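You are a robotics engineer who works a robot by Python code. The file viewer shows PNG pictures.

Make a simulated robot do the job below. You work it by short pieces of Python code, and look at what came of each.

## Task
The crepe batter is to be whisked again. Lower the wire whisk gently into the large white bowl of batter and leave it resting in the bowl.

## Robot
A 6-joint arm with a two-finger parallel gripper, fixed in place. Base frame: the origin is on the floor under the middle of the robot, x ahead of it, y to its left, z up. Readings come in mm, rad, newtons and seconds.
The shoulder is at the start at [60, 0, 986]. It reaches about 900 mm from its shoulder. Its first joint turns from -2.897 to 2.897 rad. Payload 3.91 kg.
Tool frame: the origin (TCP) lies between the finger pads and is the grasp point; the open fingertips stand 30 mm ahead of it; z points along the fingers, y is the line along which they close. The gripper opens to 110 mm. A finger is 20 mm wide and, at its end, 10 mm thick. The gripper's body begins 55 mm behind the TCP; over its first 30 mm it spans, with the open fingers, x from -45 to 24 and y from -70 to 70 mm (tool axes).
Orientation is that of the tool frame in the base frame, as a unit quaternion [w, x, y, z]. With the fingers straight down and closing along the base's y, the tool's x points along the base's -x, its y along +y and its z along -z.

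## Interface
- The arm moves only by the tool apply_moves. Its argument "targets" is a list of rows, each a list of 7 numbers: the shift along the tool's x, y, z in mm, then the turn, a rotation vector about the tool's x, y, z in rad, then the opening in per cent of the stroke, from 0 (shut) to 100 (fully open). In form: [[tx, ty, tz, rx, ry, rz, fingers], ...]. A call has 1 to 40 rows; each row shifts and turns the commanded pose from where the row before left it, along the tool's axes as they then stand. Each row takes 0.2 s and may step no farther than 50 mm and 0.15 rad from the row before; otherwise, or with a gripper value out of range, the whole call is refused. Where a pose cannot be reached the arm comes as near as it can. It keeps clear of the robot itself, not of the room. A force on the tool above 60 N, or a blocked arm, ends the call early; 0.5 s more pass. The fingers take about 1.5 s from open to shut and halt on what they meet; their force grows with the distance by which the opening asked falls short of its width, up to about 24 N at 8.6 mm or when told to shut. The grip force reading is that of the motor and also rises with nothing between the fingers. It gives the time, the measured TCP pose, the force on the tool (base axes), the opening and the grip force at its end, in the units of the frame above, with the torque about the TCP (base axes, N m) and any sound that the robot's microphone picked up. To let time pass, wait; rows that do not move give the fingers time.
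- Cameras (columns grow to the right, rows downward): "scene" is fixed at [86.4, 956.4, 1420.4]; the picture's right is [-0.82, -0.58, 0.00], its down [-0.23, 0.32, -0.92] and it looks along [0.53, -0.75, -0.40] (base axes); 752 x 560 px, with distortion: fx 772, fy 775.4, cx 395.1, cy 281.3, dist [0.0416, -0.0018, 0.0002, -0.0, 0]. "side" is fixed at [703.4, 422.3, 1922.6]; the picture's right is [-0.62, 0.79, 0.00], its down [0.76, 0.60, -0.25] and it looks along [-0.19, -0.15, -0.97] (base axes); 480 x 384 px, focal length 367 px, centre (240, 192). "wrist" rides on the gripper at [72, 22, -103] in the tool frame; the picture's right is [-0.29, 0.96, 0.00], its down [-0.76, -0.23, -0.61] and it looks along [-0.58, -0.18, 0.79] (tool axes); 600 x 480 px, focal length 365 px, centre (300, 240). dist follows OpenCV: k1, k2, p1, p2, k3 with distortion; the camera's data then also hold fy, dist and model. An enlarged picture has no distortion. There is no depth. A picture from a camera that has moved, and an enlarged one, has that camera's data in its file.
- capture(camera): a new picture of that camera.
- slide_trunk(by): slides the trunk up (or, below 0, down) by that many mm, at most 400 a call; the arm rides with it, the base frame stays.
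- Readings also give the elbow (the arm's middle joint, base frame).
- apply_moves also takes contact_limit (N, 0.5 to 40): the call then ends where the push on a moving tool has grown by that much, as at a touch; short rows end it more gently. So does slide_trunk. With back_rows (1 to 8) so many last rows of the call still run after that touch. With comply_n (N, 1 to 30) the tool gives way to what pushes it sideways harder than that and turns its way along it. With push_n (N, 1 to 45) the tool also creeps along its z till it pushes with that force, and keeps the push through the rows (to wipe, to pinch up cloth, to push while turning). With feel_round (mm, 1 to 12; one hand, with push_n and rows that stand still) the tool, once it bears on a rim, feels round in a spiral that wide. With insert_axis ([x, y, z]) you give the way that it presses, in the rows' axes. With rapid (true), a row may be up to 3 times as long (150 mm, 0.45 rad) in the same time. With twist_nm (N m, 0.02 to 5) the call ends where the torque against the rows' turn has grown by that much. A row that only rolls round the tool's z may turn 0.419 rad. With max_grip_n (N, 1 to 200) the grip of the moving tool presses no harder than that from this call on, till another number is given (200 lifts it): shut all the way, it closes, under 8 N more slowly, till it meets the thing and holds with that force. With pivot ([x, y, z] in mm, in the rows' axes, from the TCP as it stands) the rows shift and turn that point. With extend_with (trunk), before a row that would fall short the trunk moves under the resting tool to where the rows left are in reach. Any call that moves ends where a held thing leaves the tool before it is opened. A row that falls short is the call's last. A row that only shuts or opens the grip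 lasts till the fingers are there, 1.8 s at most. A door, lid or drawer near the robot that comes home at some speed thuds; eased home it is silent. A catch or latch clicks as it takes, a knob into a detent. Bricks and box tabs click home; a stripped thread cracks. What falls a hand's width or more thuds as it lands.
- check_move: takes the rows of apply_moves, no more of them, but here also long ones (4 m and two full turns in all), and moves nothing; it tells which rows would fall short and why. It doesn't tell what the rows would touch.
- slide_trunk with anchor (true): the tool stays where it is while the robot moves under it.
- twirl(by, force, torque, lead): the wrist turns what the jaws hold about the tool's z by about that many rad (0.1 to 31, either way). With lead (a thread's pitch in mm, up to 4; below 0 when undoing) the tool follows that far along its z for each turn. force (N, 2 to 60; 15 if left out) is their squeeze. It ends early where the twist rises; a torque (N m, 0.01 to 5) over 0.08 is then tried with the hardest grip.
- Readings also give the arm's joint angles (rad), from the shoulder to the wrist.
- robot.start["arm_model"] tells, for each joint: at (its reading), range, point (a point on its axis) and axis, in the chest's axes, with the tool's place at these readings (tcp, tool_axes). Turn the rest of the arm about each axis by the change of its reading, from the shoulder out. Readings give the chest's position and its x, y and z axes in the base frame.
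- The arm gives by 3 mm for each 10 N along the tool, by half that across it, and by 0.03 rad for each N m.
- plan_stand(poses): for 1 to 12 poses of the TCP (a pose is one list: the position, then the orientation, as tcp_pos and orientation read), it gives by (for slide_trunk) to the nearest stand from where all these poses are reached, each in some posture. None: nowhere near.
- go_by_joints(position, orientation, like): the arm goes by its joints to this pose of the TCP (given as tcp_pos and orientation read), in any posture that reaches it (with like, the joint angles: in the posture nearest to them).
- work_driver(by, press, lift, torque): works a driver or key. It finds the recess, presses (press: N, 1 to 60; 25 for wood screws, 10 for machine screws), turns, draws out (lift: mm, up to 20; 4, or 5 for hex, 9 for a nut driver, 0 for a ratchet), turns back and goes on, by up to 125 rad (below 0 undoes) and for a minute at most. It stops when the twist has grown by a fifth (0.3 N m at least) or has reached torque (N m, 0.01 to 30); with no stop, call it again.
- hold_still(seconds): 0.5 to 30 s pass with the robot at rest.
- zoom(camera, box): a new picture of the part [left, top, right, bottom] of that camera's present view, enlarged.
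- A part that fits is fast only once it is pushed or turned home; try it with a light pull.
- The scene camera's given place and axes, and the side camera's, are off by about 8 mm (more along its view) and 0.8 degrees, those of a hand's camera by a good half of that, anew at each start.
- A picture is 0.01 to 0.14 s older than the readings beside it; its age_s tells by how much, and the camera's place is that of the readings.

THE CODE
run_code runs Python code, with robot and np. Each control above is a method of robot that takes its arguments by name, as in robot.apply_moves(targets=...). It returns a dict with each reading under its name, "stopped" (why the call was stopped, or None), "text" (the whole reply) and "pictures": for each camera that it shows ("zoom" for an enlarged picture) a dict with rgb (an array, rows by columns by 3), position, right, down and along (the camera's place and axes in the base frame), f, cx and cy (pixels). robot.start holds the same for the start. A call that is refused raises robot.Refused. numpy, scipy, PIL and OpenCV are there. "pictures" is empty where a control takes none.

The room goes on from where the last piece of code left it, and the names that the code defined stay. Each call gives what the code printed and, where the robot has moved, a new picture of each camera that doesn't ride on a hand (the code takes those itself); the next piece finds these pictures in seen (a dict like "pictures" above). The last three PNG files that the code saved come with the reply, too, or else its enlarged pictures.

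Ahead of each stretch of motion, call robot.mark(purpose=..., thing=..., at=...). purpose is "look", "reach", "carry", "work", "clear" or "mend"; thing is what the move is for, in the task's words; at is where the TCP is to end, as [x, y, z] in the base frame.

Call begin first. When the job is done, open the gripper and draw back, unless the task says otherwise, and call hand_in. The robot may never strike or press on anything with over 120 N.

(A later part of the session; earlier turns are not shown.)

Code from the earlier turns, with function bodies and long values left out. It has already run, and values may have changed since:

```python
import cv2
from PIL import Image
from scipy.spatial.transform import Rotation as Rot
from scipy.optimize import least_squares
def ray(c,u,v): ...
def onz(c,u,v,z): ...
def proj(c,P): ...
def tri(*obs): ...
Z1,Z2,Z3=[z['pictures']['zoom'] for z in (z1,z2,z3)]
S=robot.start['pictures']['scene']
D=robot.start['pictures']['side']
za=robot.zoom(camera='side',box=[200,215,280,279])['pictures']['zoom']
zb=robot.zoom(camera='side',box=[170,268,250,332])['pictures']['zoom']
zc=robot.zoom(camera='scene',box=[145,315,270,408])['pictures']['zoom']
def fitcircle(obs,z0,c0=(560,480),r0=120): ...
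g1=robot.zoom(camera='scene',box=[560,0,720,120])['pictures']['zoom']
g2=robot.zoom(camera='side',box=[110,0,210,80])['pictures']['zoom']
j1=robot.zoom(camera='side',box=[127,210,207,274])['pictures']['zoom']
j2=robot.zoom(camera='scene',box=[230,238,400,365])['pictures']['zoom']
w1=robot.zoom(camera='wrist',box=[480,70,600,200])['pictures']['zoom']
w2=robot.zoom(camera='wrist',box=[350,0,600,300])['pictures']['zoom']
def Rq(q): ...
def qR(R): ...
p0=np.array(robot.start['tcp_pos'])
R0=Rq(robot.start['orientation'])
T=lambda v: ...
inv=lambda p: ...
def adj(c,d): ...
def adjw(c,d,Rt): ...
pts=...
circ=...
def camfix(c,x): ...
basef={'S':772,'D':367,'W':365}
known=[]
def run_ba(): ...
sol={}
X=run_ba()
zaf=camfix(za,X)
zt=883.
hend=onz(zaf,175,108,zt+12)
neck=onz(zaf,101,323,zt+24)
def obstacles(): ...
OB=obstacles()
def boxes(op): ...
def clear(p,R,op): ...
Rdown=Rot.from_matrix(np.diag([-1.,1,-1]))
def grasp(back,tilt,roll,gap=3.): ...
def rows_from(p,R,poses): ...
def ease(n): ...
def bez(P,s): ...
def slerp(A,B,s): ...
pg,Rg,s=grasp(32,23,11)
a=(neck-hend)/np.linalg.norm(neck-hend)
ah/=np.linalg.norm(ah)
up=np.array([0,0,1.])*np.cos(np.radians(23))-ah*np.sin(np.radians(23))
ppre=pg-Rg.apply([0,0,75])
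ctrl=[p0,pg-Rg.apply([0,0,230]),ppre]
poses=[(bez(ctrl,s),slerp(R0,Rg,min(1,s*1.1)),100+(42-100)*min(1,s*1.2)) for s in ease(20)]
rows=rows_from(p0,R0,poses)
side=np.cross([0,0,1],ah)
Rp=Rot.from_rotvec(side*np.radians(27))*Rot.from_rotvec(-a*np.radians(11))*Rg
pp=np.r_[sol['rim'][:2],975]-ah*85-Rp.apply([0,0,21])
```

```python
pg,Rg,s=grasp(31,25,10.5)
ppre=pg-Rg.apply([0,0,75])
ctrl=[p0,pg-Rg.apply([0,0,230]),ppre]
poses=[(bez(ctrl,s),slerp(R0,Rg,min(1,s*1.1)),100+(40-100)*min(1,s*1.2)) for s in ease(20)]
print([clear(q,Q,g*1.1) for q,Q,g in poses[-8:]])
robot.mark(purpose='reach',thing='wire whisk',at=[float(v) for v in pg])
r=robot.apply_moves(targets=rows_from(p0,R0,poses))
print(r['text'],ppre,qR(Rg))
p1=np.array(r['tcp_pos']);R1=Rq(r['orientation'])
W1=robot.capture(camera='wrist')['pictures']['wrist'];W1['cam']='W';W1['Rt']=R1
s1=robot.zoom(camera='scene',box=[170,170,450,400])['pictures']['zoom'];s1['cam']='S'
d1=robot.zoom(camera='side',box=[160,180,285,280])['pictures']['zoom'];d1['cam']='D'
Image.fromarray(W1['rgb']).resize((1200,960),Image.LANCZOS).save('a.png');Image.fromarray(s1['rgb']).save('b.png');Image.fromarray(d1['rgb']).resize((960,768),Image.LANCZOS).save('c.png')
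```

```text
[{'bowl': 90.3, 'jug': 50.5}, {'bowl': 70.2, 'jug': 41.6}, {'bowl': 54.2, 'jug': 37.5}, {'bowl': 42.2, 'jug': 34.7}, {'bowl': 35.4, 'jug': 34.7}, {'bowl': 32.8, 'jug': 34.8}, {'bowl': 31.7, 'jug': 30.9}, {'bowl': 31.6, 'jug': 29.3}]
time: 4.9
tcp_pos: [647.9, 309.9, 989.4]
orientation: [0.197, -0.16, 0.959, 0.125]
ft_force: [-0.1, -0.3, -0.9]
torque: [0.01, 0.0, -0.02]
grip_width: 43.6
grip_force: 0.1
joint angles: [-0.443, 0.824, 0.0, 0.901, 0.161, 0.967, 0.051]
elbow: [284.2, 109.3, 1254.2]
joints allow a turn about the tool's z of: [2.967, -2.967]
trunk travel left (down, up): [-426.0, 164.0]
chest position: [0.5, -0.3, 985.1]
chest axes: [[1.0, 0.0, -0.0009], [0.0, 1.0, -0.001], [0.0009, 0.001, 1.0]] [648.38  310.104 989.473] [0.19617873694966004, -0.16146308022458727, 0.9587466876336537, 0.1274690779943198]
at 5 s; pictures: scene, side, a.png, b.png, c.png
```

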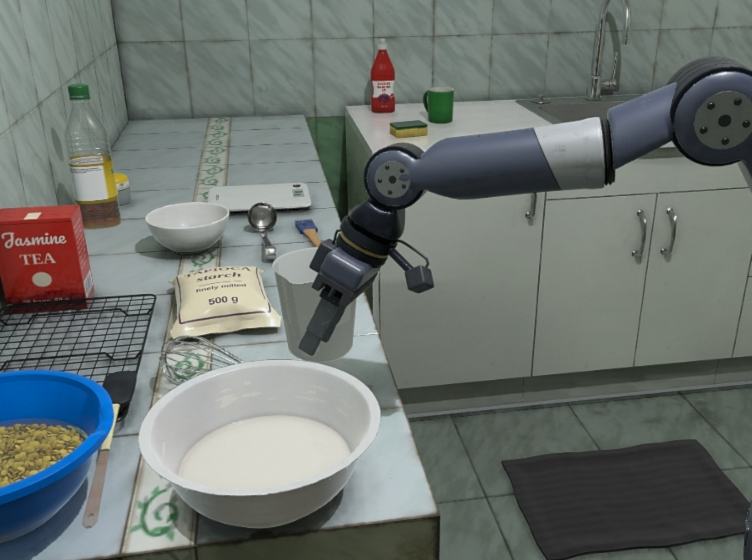

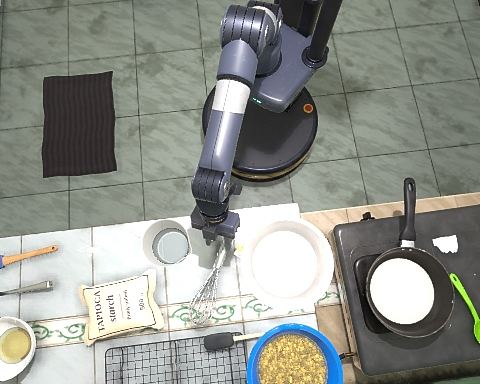

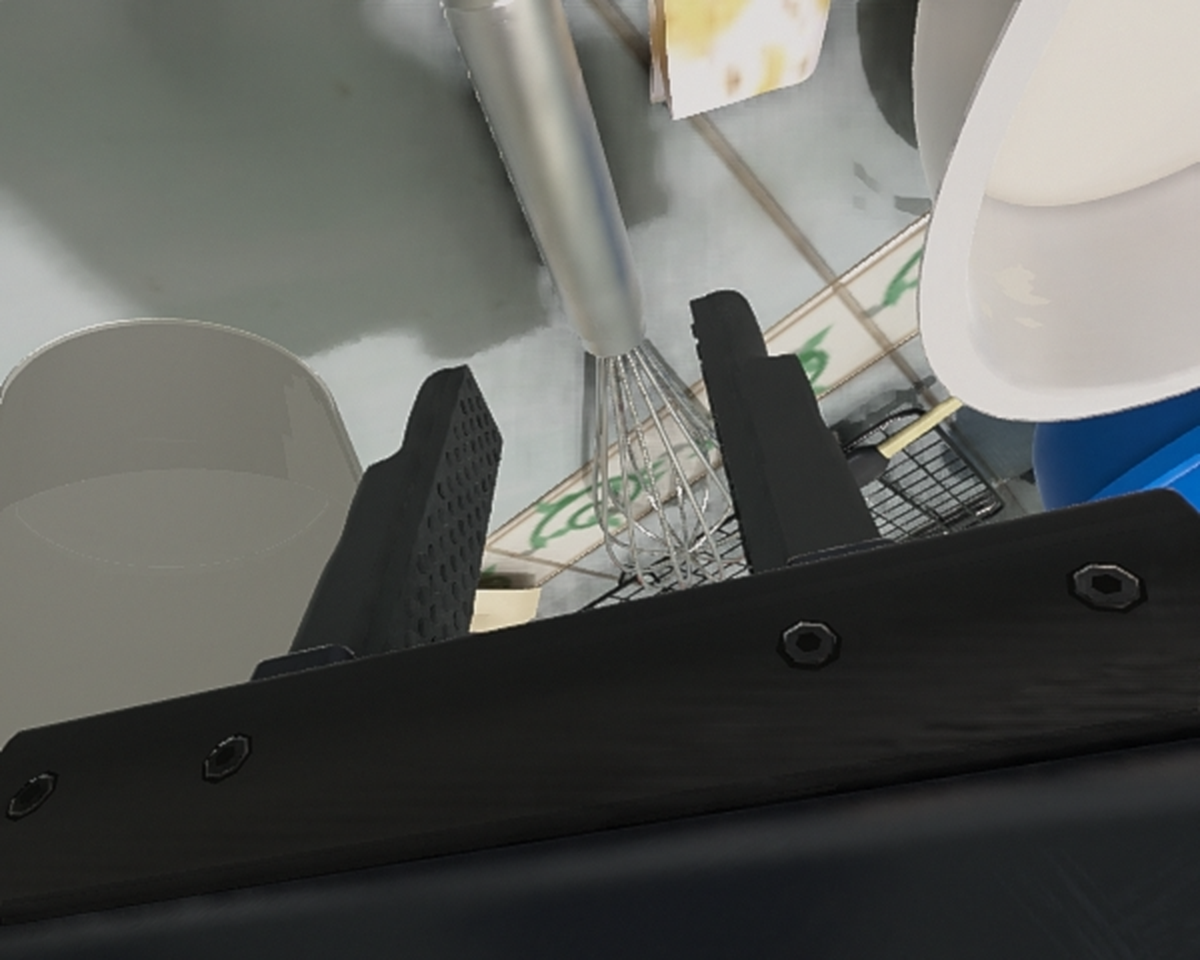

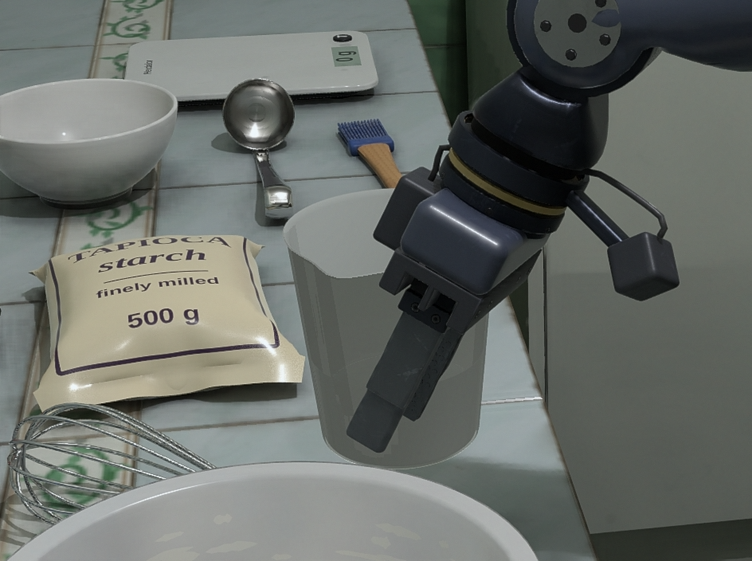

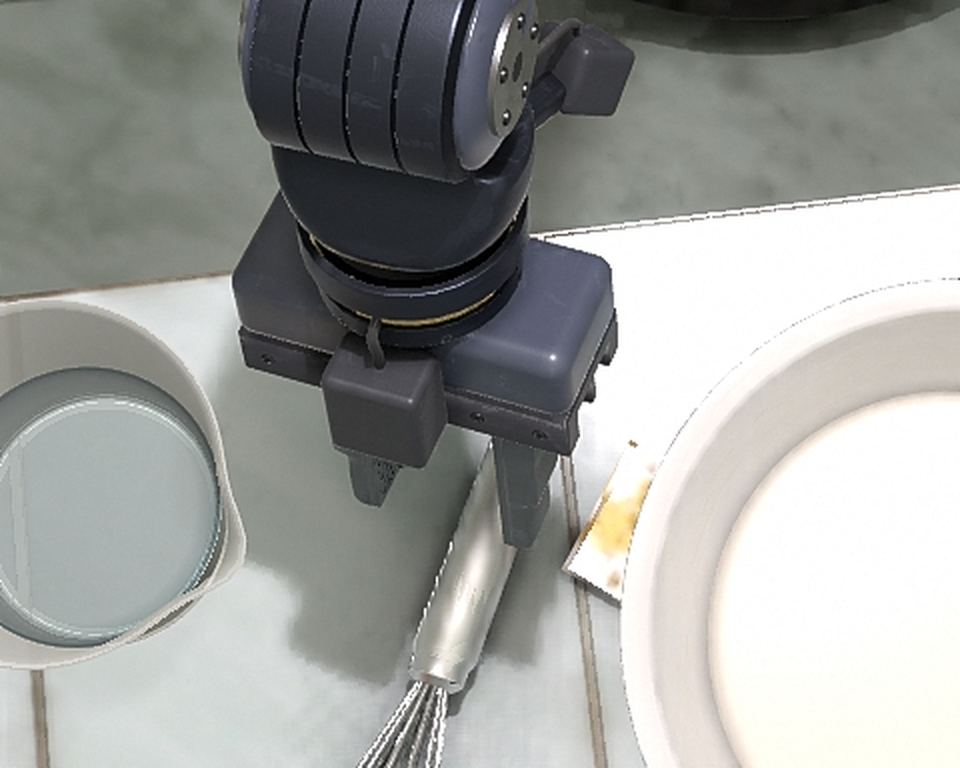

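```python
T1=lambda v:p1+R1.apply(v)
h=lambda L:[(u/2,v/2) for u,v in L]
pts['sachet']=[(W1,336,60),(za,202,236)]
pts['cross']=[(W1,835/2,283/2),(zb,419,163)]
circ['rim'][0].append((W1,h([(1020,2),(965,130),(925,240),(921,330),(960,397),(1040,421),(1130,412),(1198,394)])))
circ['bat'][0].append((W1,h([(990,196),(1060,206),(1130,193),(1198,165)])))
known[:]=[(W1,T1([10,-21.8,30]),234,182.5),(W1,T1([-10,-21.8,30]),251,220),(W1,T1([10,21.8,30]),345.5,150),
          (d1,T1([-22.9,55,-55.8]),570/2,455/2),(d1,T1([-22.9,-55,-55.8]),247/2,364/2),(d1,T1([-22.9,55,-75.2]),571/2,424/2),(d1,T1([-22.9,-55,-75.2]),239/2,331/2),
          (s1,T1([-22.9,55,-55.8]),378,289),(s1,T1([22.9,55,-55.8]),461,334),(s1,T1([-22.9,55,-75.2]),396,249),(s1,T1([22.9,55,-75.2]),480,296)]
X=run_ba()
Wf=camfix(W1,X);zaf=camfix(za,X);w1f=camfix(w1,X)
edges=[(Wf,h([(447,20),(478,95),(510,180),(545,258),(572,320),(562,5),(585,85),(607,170),(627,240),(641,300)])),(zaf,[(150,115),(128,172),(108,228),(86,287),(195,128),(173,190),(152,250),(133,303)]),(w1f,[(528,225),(555,315),(580,395)])]
def cres(x):
    A=np.array([610,x[0],x[1]]);B=np.array([710,x[2],x[3]]);a=(B-A)/np.linalg.norm(B-A);out=[]
    for c,ps in edges:
        for u,v in ps:
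            o,d=ray(c,u,v);n=np.cross(a,d);n/=np.linalg.norm(n);out.append(abs((A-o)@n)-x[4])
    return out
f=least_squares(cres,[314,895,350,907,11.5]);print(f.x,np.round(f.fun,1))
print(tri((Wf,310,173),(zaf,101,323)))
```

```text
g [-0.1 -0.3] g [-2.6  0.2] g [-0.4 -0.4] g [0.2 0.2] g [ 0.2 -0.5] g [0.4 0.2] g [0.1 0.5] g [0.3 0.3] g [-0.3  0.1] g [-0.  -0.2] g [-0.1  0.3] g [-0.8  0. ] g [-0.   0.2] g [ 0.3 -0. ] g [-0.1 -0.5] g [-0.2 -0.7] g [0.9 0.1] g [0.1 0.2] k [ 0.1 -0.8] k [0.9 0.6] k [-1.2  0.2] k [0.2 0.3] k [0.2 0.2] k [-0.  0.] k [0.2 0. ] k [ 0.  -0.7] k [0.4 0.3] k [-0.1  0.3] k [0.3 0.8] 
 corner [416.369 413.143 886.357] [ 0.  -0.   0.   0.1]
 joint [555.97  272.109 885.115] [ 0.4  0.2 -0.4  0.3  0.4  0.2]
 joint2 [696.601 131.809 886.299] [0.2 0.2 0.2 0.5]
 tip [849.881 398.883 926.632] [ 0.4 -0.   0.2  0.9]
 spout [ 718.68   282.785 1015.574] [-0.5  0.1 -0.1 -1.7]
 ring [587.478 305.644 893.963] [ 1.7 -0.2 -0.3  0.5]
 s1 [ 415.243   51.137 1310.25 ] [ 0. -0. -0.  0.]
 s2 [ 404.292   50.257 1310.194] [ 0.1 -0.1 -0.1  0.2]
 sachet [648.46  358.931 896.68 ] [-0.1  0.   0.3  0. ]
 cross [724.331 440.209 887.156] [-0.  0.  0. -0.]
 rim [582.977 483.56  975.277 119.234] [-0.2  0.8 -0.1 -0.4 -1.2 -0.5 -0.1  1.1  0.1 -0.1  0.1 -0.1 -0.1 -0.1
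 -0.4  0.3  0.4 -0.1  0.7  0.2 -0.7 -0.8  0.2  1.2]
 rimi [582.511 483.87  974.351 108.722] [ 0.1 -0.1 -0.1 -0.2 -0.1  0.3 -0.1  0.2]
 bat [583.362 483.857 920.581  87.996] [-0.4  0.5 -0.4  0.1 -0.1 -0.3  0.6 -0.7 -0.1  0.  -0.   0.7  0.2  0.3
 -0.4]
 jug [ 739.051  213.104 1016.112   58.978] [ 0.9  0.2  0.6 -0.7 -0.2 -0.6 -0.5  0.4  1.   1.  -0.9 -1.1]
 [  5.988  -9.895  -4.467   0.007   0.001  -0.005   0.903   1.229   8.699
   0.001   0.      0.002  -1.43    1.21    6.031   0.002  -0.006   0.002
  22.702  54.856 -55.321 -74.541]
[313.025 894.955 347.583 902.023  11.387] [-0.8 -0.9 -0.2 -0.8 -1.1  0.8  1.   0.6  0.7 -0.1  0.2  0.7  0.5  0.7
 -0.9 -0.8 -0.6 -0.6  0.6  0.7  0.4]
(array([708.63 , 347.682, 912.789]), [0.3, 0.3])
at 5 s; pictures: none, as the robot has not moved
```

```python
zt=886.
for sub in ([0],[1],[0,1]):
    E=edges;edges=[E[i] for i in sub]
    f=least_squares(lambda x:cres([x[0],897.5,x[1],909.7,x[2]]),[314,350,11.5]);print(sub,f.x,np.round(f.fun,1));edges=E
A=np.array([610,f.x[0],897.5]);B=np.array([710,f.x[1],909.7]);a=(B-A)/np.linalg.norm(B-A)
hend=A+a*((onz(zaf,175,108,897.5)-A)@a);neck=A+a*((onz(zaf,101,323,909.7)-A)@a)
print(hend,neck,a,np.cross(sol['tip']-A,a),(sol['tip']-neck)@a)
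def boxes(op):
    return [((-24,-56,-112),(24,56,-55)),((-46,-20,-112),(-23,20,-60)),((-36,-36,-205),(36,36,-112)),((60,5,-135),(102,47,-92)),
            ((-13,op/2,-70),(13,op/2+16,5)),((-13,-op/2-16,-70),(13,-op/2,5)),((-10,op/2,5),(10,op/2+10,30)),((-10,-op/2-10,5),(10,-op/2,30))]
OB=obstacles()
for roll in (9,9.5,10.5):
    p,R,s=grasp(31,25,roll,2.5);print(roll,p,30+s,clear(p,R,44),R1.inv().apply(p-p1),R.inv().apply(sol['sachet']-p))
```

```text
[0] [313.789 347.665  10.973] [ 0.2  0.1  0.6 -0.2 -0.7  0.2  0.4 -0.   0.1 -0.7]
[1] [312.559 347.485  11.213] [-0.3  0.2 -0.   0.1 -0.2 -0.1  0.1  0.1]
[0, 1] [313.223 347.603  11.073] [-0.4 -0.5  0.2 -0.5 -0.9  0.6  0.7  0.2  0.2 -0.7  0.4  0.8  0.4  0.5
 -0.6 -0.4 -0.   0.1]
[609.493 313.048 897.438] [708.73  347.166 909.545] [0.939 0.323 0.115] [ 0.409 -0.126 -2.995] 151.26526509608732
9 [672.363 331.417 924.502] 9.312127497675405 {'bowl': 5.8, 'jug': 16.9} [ 0.269 -0.444 72.615] [25.706 29.296 24.153]
9.5 [672.321 331.176 924.731] 9.024356067576903 {'bowl': 6.5, 'jug': 16.2} [ 0.272 -0.61  72.323] [25.786 29.195 24.683]
10.5 [672.243 330.682 925.182] 8.450426905589833 {'bowl': 7.9, 'jug': 14.7} [ 0.279 -0.955 71.745] [25.947 28.987 25.739]
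at 5 s; pictures: none, as the robot has not moved
```

```python
pg,Rg2,sg=grasp(31,25,10.5,2.5)
print(np.degrees((R1.inv()*Rg2).as_rotvec()))
robot.mark(purpose='reach',thing='wire whisk',at=[float(v) for v in pg])
poses=[(p1+(pg-p1)*s,slerp(R1,Rg2,s),40) for s in ease(8)]
r=robot.apply_moves(targets=rows_from(p1,R1,poses))
print(r['text'],pg)
p2=np.array(r['tcp_pos']);R2=Rq(r['orientation'])
W2=robot.capture(camera='wrist')['pictures']['wrist'];W2['cam']='W';W2['Rt']=R2
d2=robot.zoom(camera='side',box=[160,200,285,300])['pictures']['zoom'];d2['cam']='D'
Image.fromarray(W2['rgb']).resize((1200,960),Image.LANCZOS).save('a.png');Image.fromarray(d2['rgb']).resize((960,768),Image.LANCZOS).save('c.png')
```

```text
[ 0.204 -0.166  1.022]
time: 7.0
tcp_pos: [672.5, 332.9, 925.0]
orientation: [0.199, -0.151, 0.96, 0.125]
ft_force: [-0.3, 0.4, 0.3]
torque: [0.02, 0.0, -0.01]
grip_width: 43.6
grip_force: 0.0
joint angles: [-0.461, 0.974, 0.0, 0.829, 0.154, 0.881, 0.077]
elbow: [316.0, 124.7, 1216.5]
joints allow a turn about the tool's z of: [2.793, -2.967]
trunk travel left (down, up): [-426.0, 164.0]
chest position: [0.7, -0.2, 985.1]
chest axes: [[1.0, 0.0, -0.0011], [0.0, 1.0, -0.0011], [0.0011, 0.0011, 1.0]] [672.243 330.682 925.182]
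at 7 s; pictures: scene, side, a.png, c.png
```

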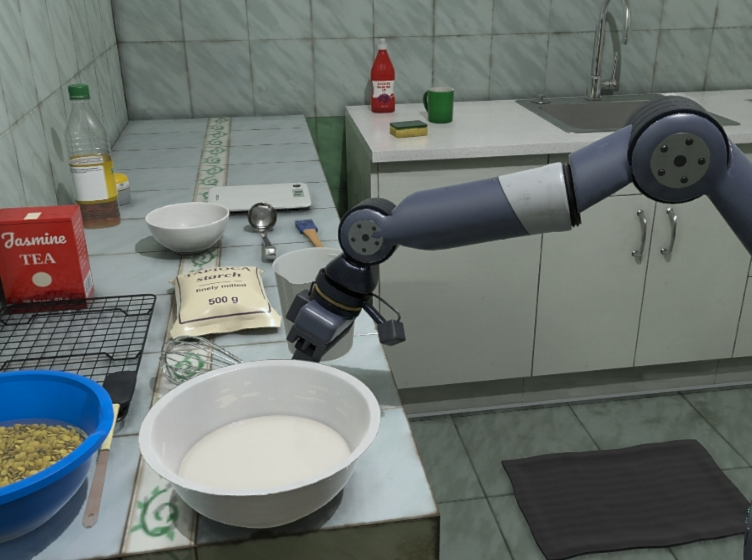

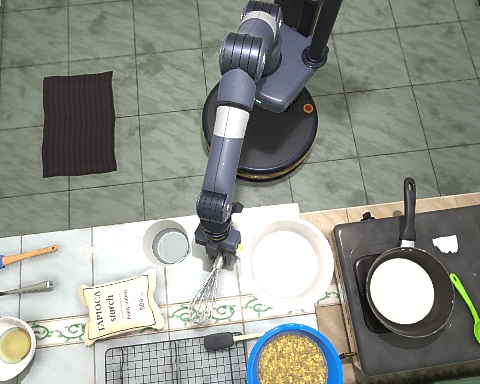

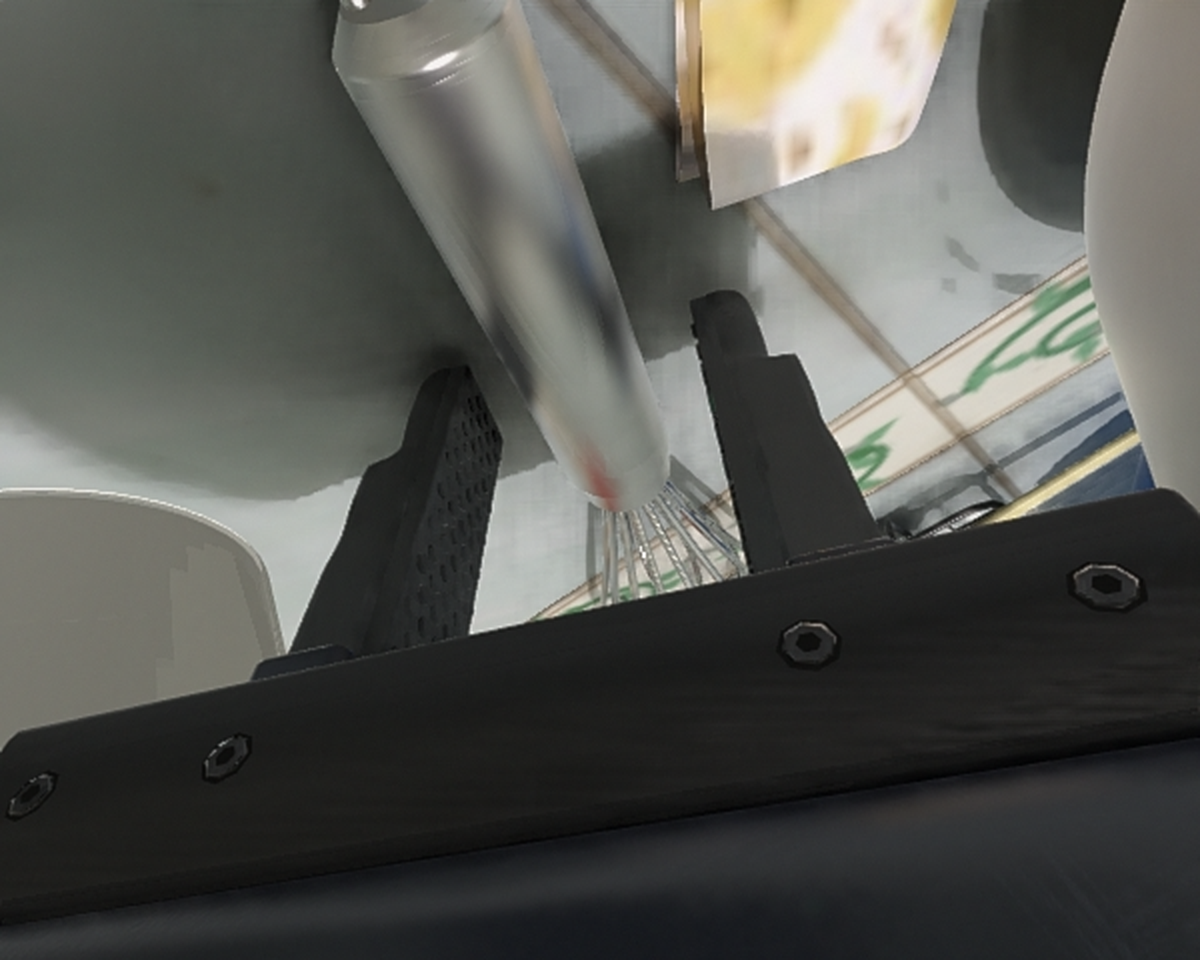

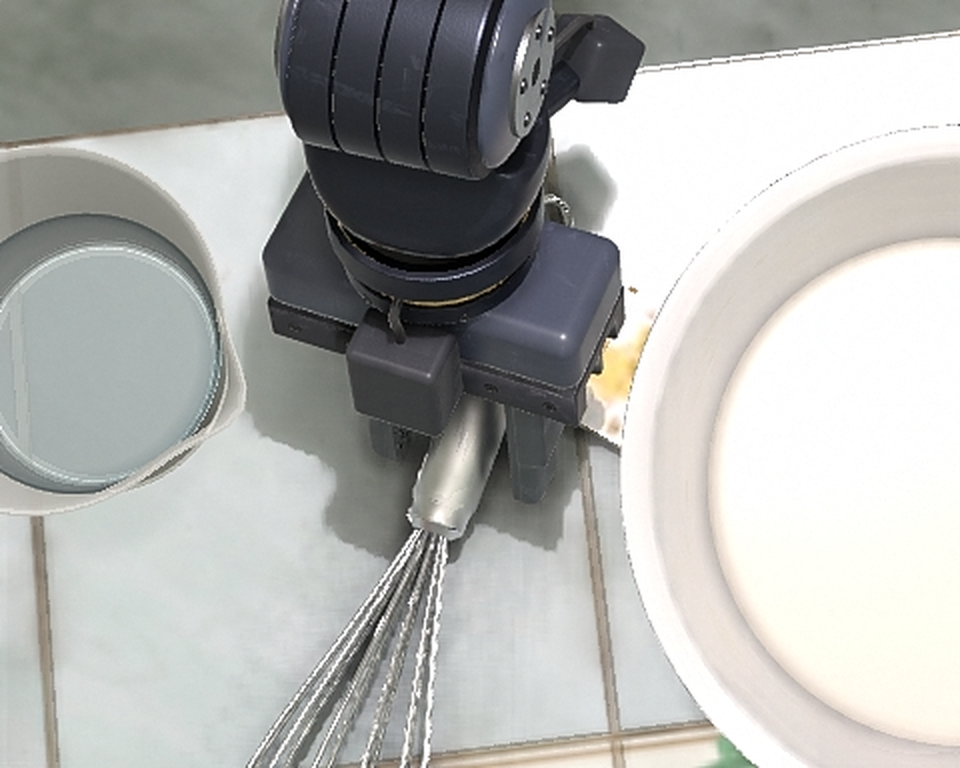

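```python
pts['sachet'].append((W2,713/2,210/2));pts['cross'].append((W2,906/2,375/2))
pts['speck']=[(W1,345/2,90/2),(W2,208/2,188/2),(w1,439,281)]
X=run_ba()
Wf=camfix(W1,X);W2f=camfix(W2,X);zaf=camfix(za,X);w1f=camfix(w1,X)
edges=[(Wf,E[0][1]),(zaf,E[1][1]),(W2f,h([(345,92),(400,197),(455,292),(510,385),(552,452),(528,30),(560,125),(595,228),(630,330),(660,420)]))]
f=least_squares(cres,[314,895,350,907,11.5]);print(f.x,np.round(f.fun,1))
A_=np.array([610,*f.x[:2]]);B_=np.array([710,*f.x[2:4]])
print(R2.inv().apply(A_-p2),R2.inv().apply(B_-p2),R2.inv().apply(A_*.3+B_*.7-p2))
```

```text
g [-0.2 -0.2] g [-2.7  0.2] g [-0.4 -0.5] g [0.1 0.1] g [ 0.2 -0.4] g [0.4 0.3] g [0.  0.6] g [0.3 0.3] g [-0.3  0.1] g [-0.  -0.3] g [-0.2  0.3] g [-0.9  0.1] g [0.  0.2] g [ 0.3 -0. ] g [-0.  -0.6] g [-0.1 -0.9] g [0.7 0.1] g [-0.1  0.2] k [ 0.3 -0.8] k [1.1 0.4] k [-2.   0.2] k [-0.   0.2] k [-0.   0.1] k [-0.3 -0.1] k [-0.  -0.1] k [ 0.2 -0.8] k [0.6 0.2] k [0.1 0.2] k [0.4 0.7] 
 corner [415.56  414.715 887.006] [ 0.  -0.   0.   0.1]
 joint [554.863 274.078 885.744] [ 0.5  0.3 -0.1  0.2  0.4  1. ]
 joint2 [696.306 132.733 885.868] [0.4 0.4 0.4 1.7]
 tip [849.403 400.513 926.915] [ 0.3 -0.   0.1  0.7]
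 spout [ 718.347  284.041 1015.754] [-0.5  0.1 -0.1 -1.8]
 ring [586.177 308.001 893.513] [ 2.4 -0.2 -0.3  0.6]
 s1 [ 415.208   51.14  1310.442] [ 0. -0. -0.  0.]
 s2 [ 404.246   50.246 1310.39 ] [ 0.1 -0.1 -0.1  0.2]
 sachet [647.78  361.78  891.942] [ 0.8 -4.6  0.9  0.6 -0.7  1. ]
 cross [723.891 442.986 883.766] [-0.1 -2.7  0.4  0.3 -0.1  1.2]
 speck [638.39  283.795 882.636] [-1.8 -6.4  0.7  0.8  0.  -0.1]
 rim [582.443 485.03  975.938 119.368] [-0.4  0.3 -0.1 -0.4 -1.5 -0.8 -0.2  1.1  0.  -0.1  0.3 -0.1 -0.2 -0.1
 -0.4  0.2  0.3 -0.1  0.8  0.5 -0.4 -0.5  0.5  1.6]
 rimi [581.83  485.411 974.925 108.775] [ 0.  -0.3 -0.1 -0.4  0.   0.4  0.   0.3]
 bat [582.534 485.523 921.046  88.082] [-0.4  0.6 -0.3  0.2 -0.  -0.3  0.6 -0.7 -0.2  0.1  0.1  0.6  0.   0.2
 -0.4]
 jug [ 738.839  214.342 1016.146   58.987] [ 0.9  0.1  0.7 -0.7 -0.1 -0.7 -0.5  0.4  1.1  1.  -0.9 -1. ]
 [  5.14   -8.994  -2.925   0.008   0.001  -0.005   1.303  -0.062  10.26
   0.004   0.001   0.003  -1.491   1.663   3.137  -0.001   0.002   0.005
  22.76   54.771 -55.453 -74.718]
[314.683 898.304 348.573 903.985  11.389] [ 0.2  0.1  0.7 -0.1 -0.6 -0.3 -0.1 -0.3 -0.1 -0.8 -0.2  0.1 -0.2 -0.2
 -0.6 -0.3  0.1  0.2 -0.8  0.   0.3  0.4  0.2  0.4  0.4  0.4  0.5  0.4]
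[70.286 -0.384 -3.252] [-27.758  -2.056  36.315] [ 1.655 -1.555 24.445]
at 7 s; pictures: none, as the robot has not moved
```

```python
robot.mark(purpose='reach',thing='wire whisk',at=[float(v) for v in p2+R2.apply([0,-1.5,2])])
r=robot.apply_moves(targets=[[0,-1.5,2,0,0,0,25],[0,0,0,0,0,0,0]])
print(r['text'])
p3=np.array(r['tcp_pos']);R3=Rq(r['orientation'])
W3=robot.capture(camera='wrist')['pictures']['wrist'];W3['cam']='W';W3['Rt']=R3
Image.fromarray(W3['rgb']).resize((1200,960),Image.LANCZOS).save('a.png')
zc3=robot.zoom(camera='scene',box=[145,315,270,408])['pictures']['zoom'];zc3['cam']='S'
zb3=robot.zoom(camera='side',box=[170,268,250,332])['pictures']['zoom'];zb3['cam']='D'
Image.fromarray(zc3['rgb']).save('b.png');Image.fromarray(zb3['rgb']).save('c.png')
```

```text
time: 8.0
tcp_pos: [675.0, 330.6, 924.1]
orientation: [0.197, -0.151, 0.961, 0.126]
ft_force: [-1.3, -0.6, 1.0]
torque: [0.01, -0.07, -0.05]
grip_width: 23.0
grip_force: 23.6
joint angles: [-0.459, 0.981, 0.0, 0.819, 0.157, 0.888, 0.073]
elbow: [315.2, 127.1, 1214.4]
joints allow a turn about the tool's z of: [2.793, -2.967]
trunk travel left (down, up): [-426.0, 164.0]
chest position: [0.6, -0.2, 985.1]
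chest axes: [[1.0, 0.0, -0.0011], [0.0, 1.0, -0.0011], [0.0011, 0.0011, 1.0]]
at 8 s; pictures: scene, side, a.png, b.png, c.png
```

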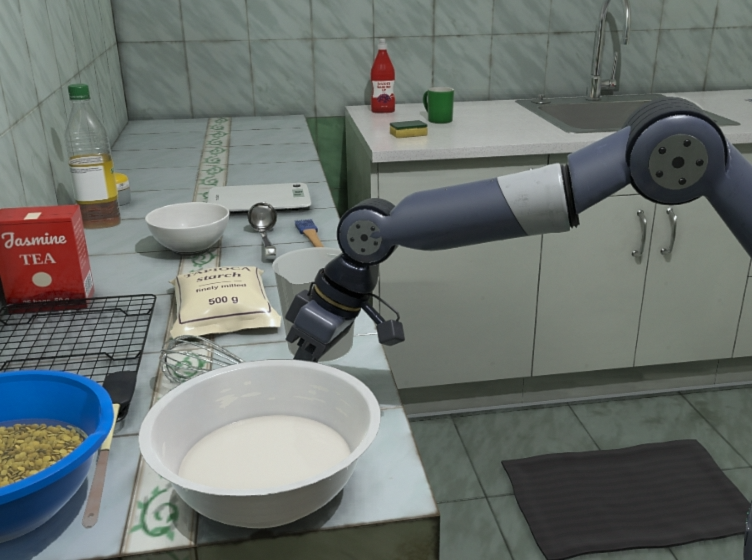

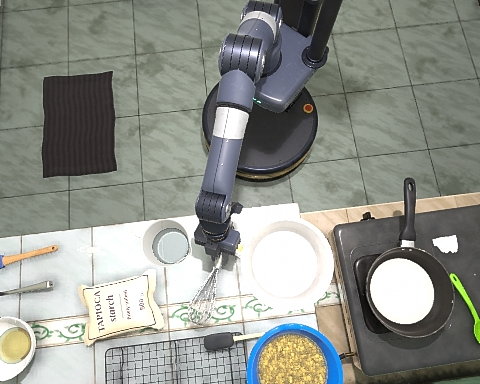

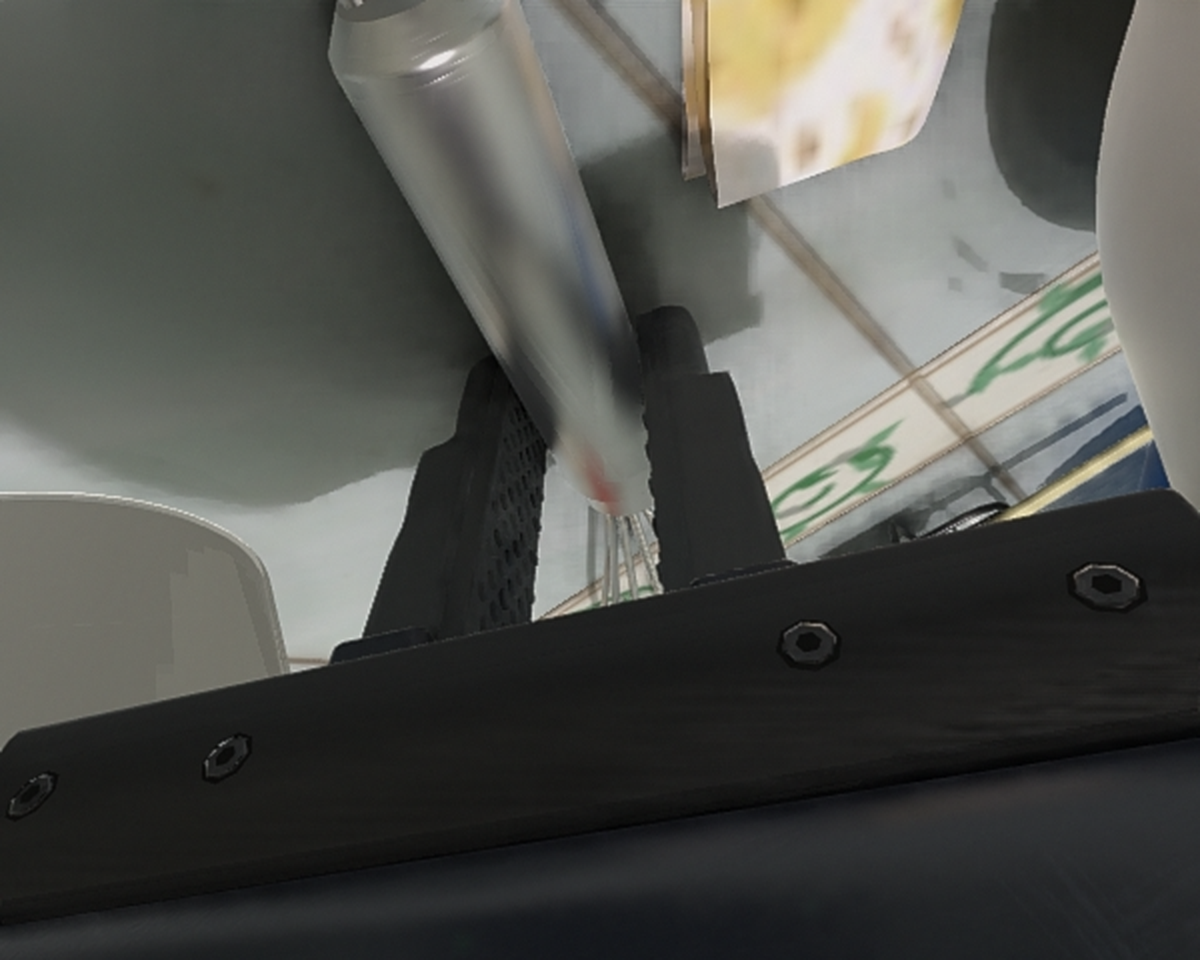

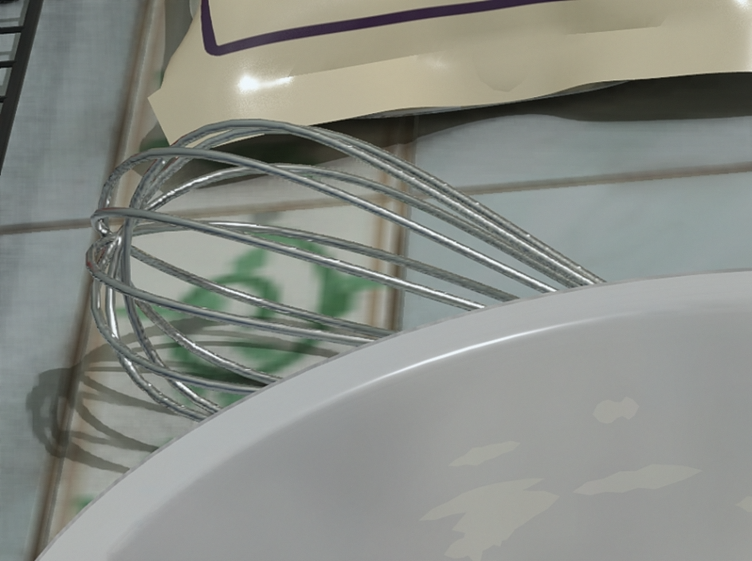

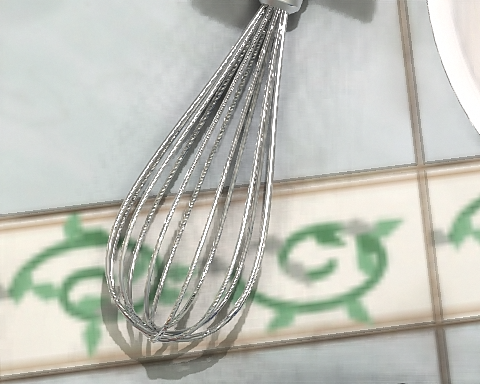

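```python
tip=tri((camfix(zc3,X),99,228),(camfix(zb3,X),159,338))[0]
hend=np.array([609.3,313.8,896.8]);a=(tip-hend)/np.linalg.norm(tip-hend);Lh=np.linalg.norm(tip-hend)
print(tip,a,Lh)
def sr(c,u,v,P,a):
    o,d=ray(c,u,v);M=np.c_[a,-d];t=np.linalg.lstsq(M,o-P,rcond=None)[0];return round(-t[0],1),round(float(np.linalg.norm(P+a*t[0]-o-d*t[1])),1)
for c,L in ((zb3,[(260,8),(212,75),(167,140),(127,205),(109,250),(107,285),(122,320)]),(zb3,[(288,15),(279,100),(271,200),(260,260),(243,305),(213,333)]),(zc3,[(606,282),(500,219),(400,160),(320,130),(255,120),(190,134),(100,335),(150,392),(190,415)])):
    print(np.array([sr(camfix(c,X),u,v,tip,a) for u,v in L]).tolist())
# bowl's outer profile: for each height the largest radius inside the silhouette
cb=np.array([582.6,484.6]);Z2f=camfix(Z2,X)
sil=[(Z2f,u,v) for u,v in [(160,432),(180,462),(215,493),(270,517),(330,529),(380,531),(440,520),(490,498),(540,460),(575,415),(592,375)]]
silw=[(camfix(W3,X),u/2,v/2) for u,v in [(1133,5),(1113,70),(1100,140),(1096,200),(1102,270),(1120,340),(1145,420),(1165,485)]]
for z in (886,890,895,900,905,910,921,935,950):
    print(z,[round(min(np.linalg.norm(onz(c,u,v,z)[:2]-cb) for c,u,v in s_),1) for s_ in (sil,silw)])
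```

```text
[850.21  398.796 926.965] [0.937 0.33  0.117] 257.2390636382757
[[147.0, 7.9], [111.9, 17.9], [78.9, 26.7], [47.3, 33.3], [27.2, 33.8], [13.5, 29.3], [2.2, 18.0]]
[[148.4, 5.2], [111.6, 14.2], [70.0, 25.7], [44.7, 29.8], [24.8, 29.2], [9.9, 21.0]]
[[113.9, 15.2], [87.3, 22.6], [61.9, 29.5], [42.4, 31.6], [27.3, 30.3], [13.6, 24.0], [7.1, 22.1], [22.2, 31.0], [32.5, 33.5]]
886 [np.float64(56.4), np.float64(63.6)]
890 [np.float64(60.9), np.float64(66.4)]
895 [np.float64(66.2), np.float64(70.4)]
900 [np.float64(71.6), np.float64(74.8)]
905 [np.float64(77.0), np.float64(79.6)]
910 [np.float64(82.3), np.float64(84.2)]
921 [np.float64(91.2), np.float64(91.3)]
935 [np.float64(96.3), np.float64(96.9)]
950 [np.float64(102.6), np.float64(102.7)]
at 8 s; pictures: none, as the robot has not moved
```

```python
a_t=R3.inv().apply(a);tip_t=R3.inv().apply(tip-p3)
print(a_t,tip_t,'grip from tip',tip_t[0]/a_t[0],tip_t-a_t*tip_t[0]/a_t[0])
prof=np.array([(0,0),(2,15),(7,22.5),(13.5,27),(22,31),(32,32.5),(45,31.7),(62,29),(87,22.6),(113,15.5),(148,6.5),(151,11.4),(257,11.4),(259,8),(282,8)])
ss=np.arange(0,283,2.);rr=np.interp(ss,*prof.T)
def whiskpts(p,R):
    ax=R.apply(a_t);t=p+R.apply(tip_t);u=np.cross(ax,[0,0,1.]);u/=np.linalg.norm(u);v=np.cross(ax,u)
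    th=np.linspace(0,2*np.pi,24,endpoint=False)
    return (t-ss[:,None,None]*ax+rr[:,None,None]*(np.cos(th)[None,:,None]*u+np.sin(th)[None,:,None]*v)).reshape(-1,3)
from scipy.spatial import cKDTree
KD={k:cKDTree(v) for k,v in OB.items()}
def wclear(p,R):
    P=whiskpts(p,R);return {k:round(float(t.query(P)[0].min()),1) for k,t in KD.items()},round(float(P[:,2].min()),1)
yaw=np.radians(22);ah=np.array([np.cos(yaw),np.sin(yaw),0]);side=np.cross([0,0,1],ah)
zr=975.5;edge=np.r_[cb,zr]-ah*108.8
def place(theta,srim,lift=0.):
    th=np.radians(theta);d=ah*np.cos(th)-np.array([0,0,np.sin(th)]);n=np.cross(d,side)
    y_t=np.array([0,1.,0]);y_t-=a_t*(y_t@a_t);y_t/=np.linalg.norm(y_t)
    R=Rot.from_matrix(np.c_[d,side,n]@np.c_[a_t,y_t,np.cross(a_t,y_t)].T)
    t=edge+n*11.4+d*srim+[0,0,lift]
    return t-R.apply(tip_t),R
ph,Rh=place(10,192,42)
pf,Rf=place(23,192,0)
print(ph,pf)
ctrl=[p3,p3-R3.apply([0,0,125])+[0,0,15],(p3+ph)/2*[1,1,0]+[25,-45,1095],ph+[0,0,45],ph]
def sm(x): x=np.clip(x,0,1);return x*x*(3-2*x)
# even pace along the curve
uu=np.linspace(0,1,400);PP=np.array([bez(ctrl,u) for u in uu]);LL=np.r_[0,np.cumsum(np.linalg.norm(np.diff(PP,axis=0),axis=1))]
poses=[(bez(ctrl,np.interp(s*LL[-1],LL,uu)),slerp(R3,Rh,sm((s-.25)/.75)),0) for s in ease(20)]
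for q,Q,g in poses:print(q,clear(q,Q,23),wclear(q,Q))
rows=rows_from(p3,R3,poses);print(LL[-1],max(np.linalg.norm(r[:3]) for r in rows))
print(robot.check_move(targets=rows+rows_from(ph,Rh,[(pf,Rf,0)]))['text'])
```

```text
[-0.949  0.008  0.314] [-171.225    3.961   77.613] grip from tip 180.33858584629374 [ 0.     2.462 21.029]
[ 492.279  445.512 1047.515] [ 498.292  447.941 1002.403]
[674.382 330.058 925.933] {'bowl': 9.2, 'jug': 12.5} ({'bowl': 65.2, 'jug': 76.8}, 887.5)
[672.531 328.506 931.396] {'bowl': 11.6, 'jug': 12.5} ({'bowl': 63.4, 'jug': 75.4}, 892.9)
[669.444 326.161 940.389] {'bowl': 18.6, 'jug': 12.6} ({'bowl': 61.1, 'jug': 73.4}, 901.9)
[665.09  323.415 952.727] {'bowl': 30.0, 'jug': 13.2} ({'bowl': 54.5, 'jug': 71.1}, 914.3)
[659.372 320.866 968.119] {'bowl': 31.8, 'jug': 14.9} ({'bowl': 47.1, 'jug': 69.2}, 929.6)
[652.076 319.379 986.088] {'bowl': 30.5, 'jug': 27.3} ({'bowl': 41.4, 'jug': 62.1}, 947.6)
[ 642.827  320.116 1005.814] {'bowl': 28.3, 'jug': 47.7} ({'bowl': 38.6, 'jug': 54.8}, 967.4)
[ 631.171  324.397 1025.887] {'bowl': 31.0, 'jug': 62.4} ({'bowl': 40.4, 'jug': 57.0}, 988.2)
[ 616.918  333.095 1044.26 ] {'bowl': 42.2, 'jug': 82.4} ({'bowl': 46.3, 'jug': 68.7}, 1004.6)
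[ 600.542  345.845 1059.002] {'bowl': 54.1, 'jug': 104.4} ({'bowl': 52.3, 'jug': 85.2}, 1013.7)
[ 583.014  361.191 1069.304] {'bowl': 62.3, 'jug': 129.1} ({'bowl': 47.8, 'jug': 103.2}, 1017.2)
[ 565.306  377.532 1075.416] {'bowl': 67.2, 'jug': 153.8} ({'bowl': 42.4, 'jug': 122.1}, 1016.3)
[ 548.199  393.626 1077.964] {'bowl': 70.1, 'jug': 177.2} ({'bowl': 37.3, 'jug': 140.6}, 1012.6)
[ 532.336  408.58  1077.545] {'bowl': 70.3, 'jug': 198.4} ({'bowl': 34.3, 'jug': 158.4}, 1007.0)
[ 518.303  421.717 1074.625] {'bowl': 68.0, 'jug': 216.9} ({'bowl': 34.4, 'jug': 174.2}, 1000.3)
[ 506.705  432.448 1069.552] {'bowl': 63.2, 'jug': 229.4} ({'bowl': 35.1, 'jug': 187.4}, 992.8)
[ 498.254  440.156 1062.715] {'bowl': 56.4, 'jug': 236.3} ({'bowl': 34.9, 'jug': 197.4}, 984.6)
[ 493.658  444.287 1055.205] {'bowl': 48.9, 'jug': 238.7} ({'bowl': 33.5, 'jug': 203.1}, 976.5)
[ 492.367  445.434 1049.518] {'bowl': 43.2, 'jug': 238.0} ({'bowl': 32.1, 'jug': 204.9}, 970.7)
[ 492.279  445.512 1047.515] {'bowl': 41.2, 'jug': 237.3} ({'bowl': 31.5, 'jug': 205.1}, 968.7)
326.1562479146301 25.473188644358967
every row is in reach
at 8 s; pictures: scene, side
```

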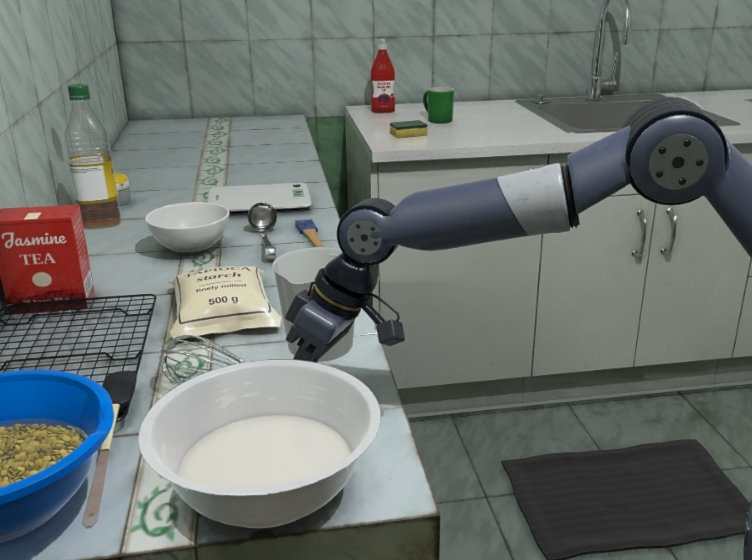

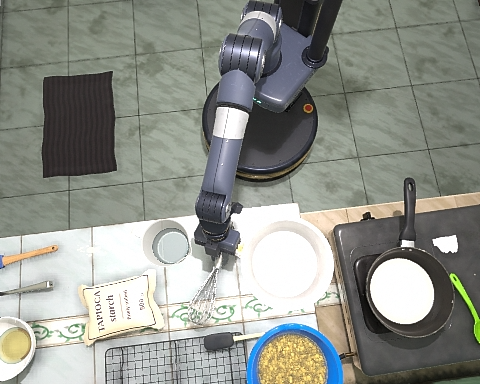

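```python
robot.mark(purpose='carry',thing='wire whisk',at=[float(v) for v in pf])
r=robot.apply_moves(targets=rows+[[0,0,0,0,0,0,0]]*2)
print(r['text'],ph,qR(Rh))
r4=r;p4=np.array(r['tcp_pos']);R4=Rq(r['orientation'])
W4=robot.capture(camera='wrist')['pictures']['wrist'];W4['cam']='W';W4['Rt']=R4
s4=robot.zoom(camera='scene',box=[130,280,490,548])['pictures']['zoom'];s4['cam']='S'
d4=robot.zoom(camera='side',box=[210,190,370,318])['pictures']['zoom'];d4['cam']='D'
def overlay(c,p,R,name,k=1):
    im=cv2.resize(np.ascontiguousarray(c['rgb']),None,fx=k,fy=k,interpolation=cv2.INTER_CUBIC);cf=camfix(c,X)
    for s in (0,151,257,282):
        u,v=proj(cf,p+R.apply(tip_t-a_t*s))[0]*k;cv2.circle(im,(int(u),int(v)),3,(255,0,0),-1)
    for t in np.linspace(0,2*np.pi,36):
        for rad in (108.8,119.3):
            u,v=proj(cf,[cb[0]+rad*np.cos(t),cb[1]+rad*np.sin(t),zr])[0]*k
            if abs(u)<5000 and abs(v)<5000:cv2.circle(im,(int(u),int(v)),1,(0,160,0),-1)
    Image.fromarray(im).save(name)
overlay(W4,p4,R4,'a.png',2);overlay(s4,p4,R4,'b.png',2);overlay(d4,p4,R4,'c.png',2)
```

```text
time: 12.5
tcp_pos: [492.0, 445.7, 1047.9]
orientation: [0.071, -0.185, 0.98, 0.016]
ft_force: [0.2, -0.2, -1.1]
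mean force: [0.39, -0.01, -0.84]
torque: [0.0, 0.02, 0.0]
grip_width: 23.0
grip_force: 24.0
joint angles: [-0.82, 0.845, 0.0, 0.63, -0.059, 1.531, 0.445]
elbow: [232.9, 185.0, 1247.7]
joints allow a turn about the tool's z of: [2.443, -3.316]
trunk travel left (down, up): [-426.0, 164.0]
chest position: [0.3, 0.2, 985.1]
chest axes: [[1.0, 0.0, -0.0007], [0.0, 1.0, -0.0015], [0.0007, 0.0015, 1.0]] [ 492.279  445.512 1047.515] [0.071118456858516, -0.18635360849333296, 0.9798218817635145, 0.012789750309621914]
at 13 s; pictures: scene, side, a.png, b.png, c.png
```

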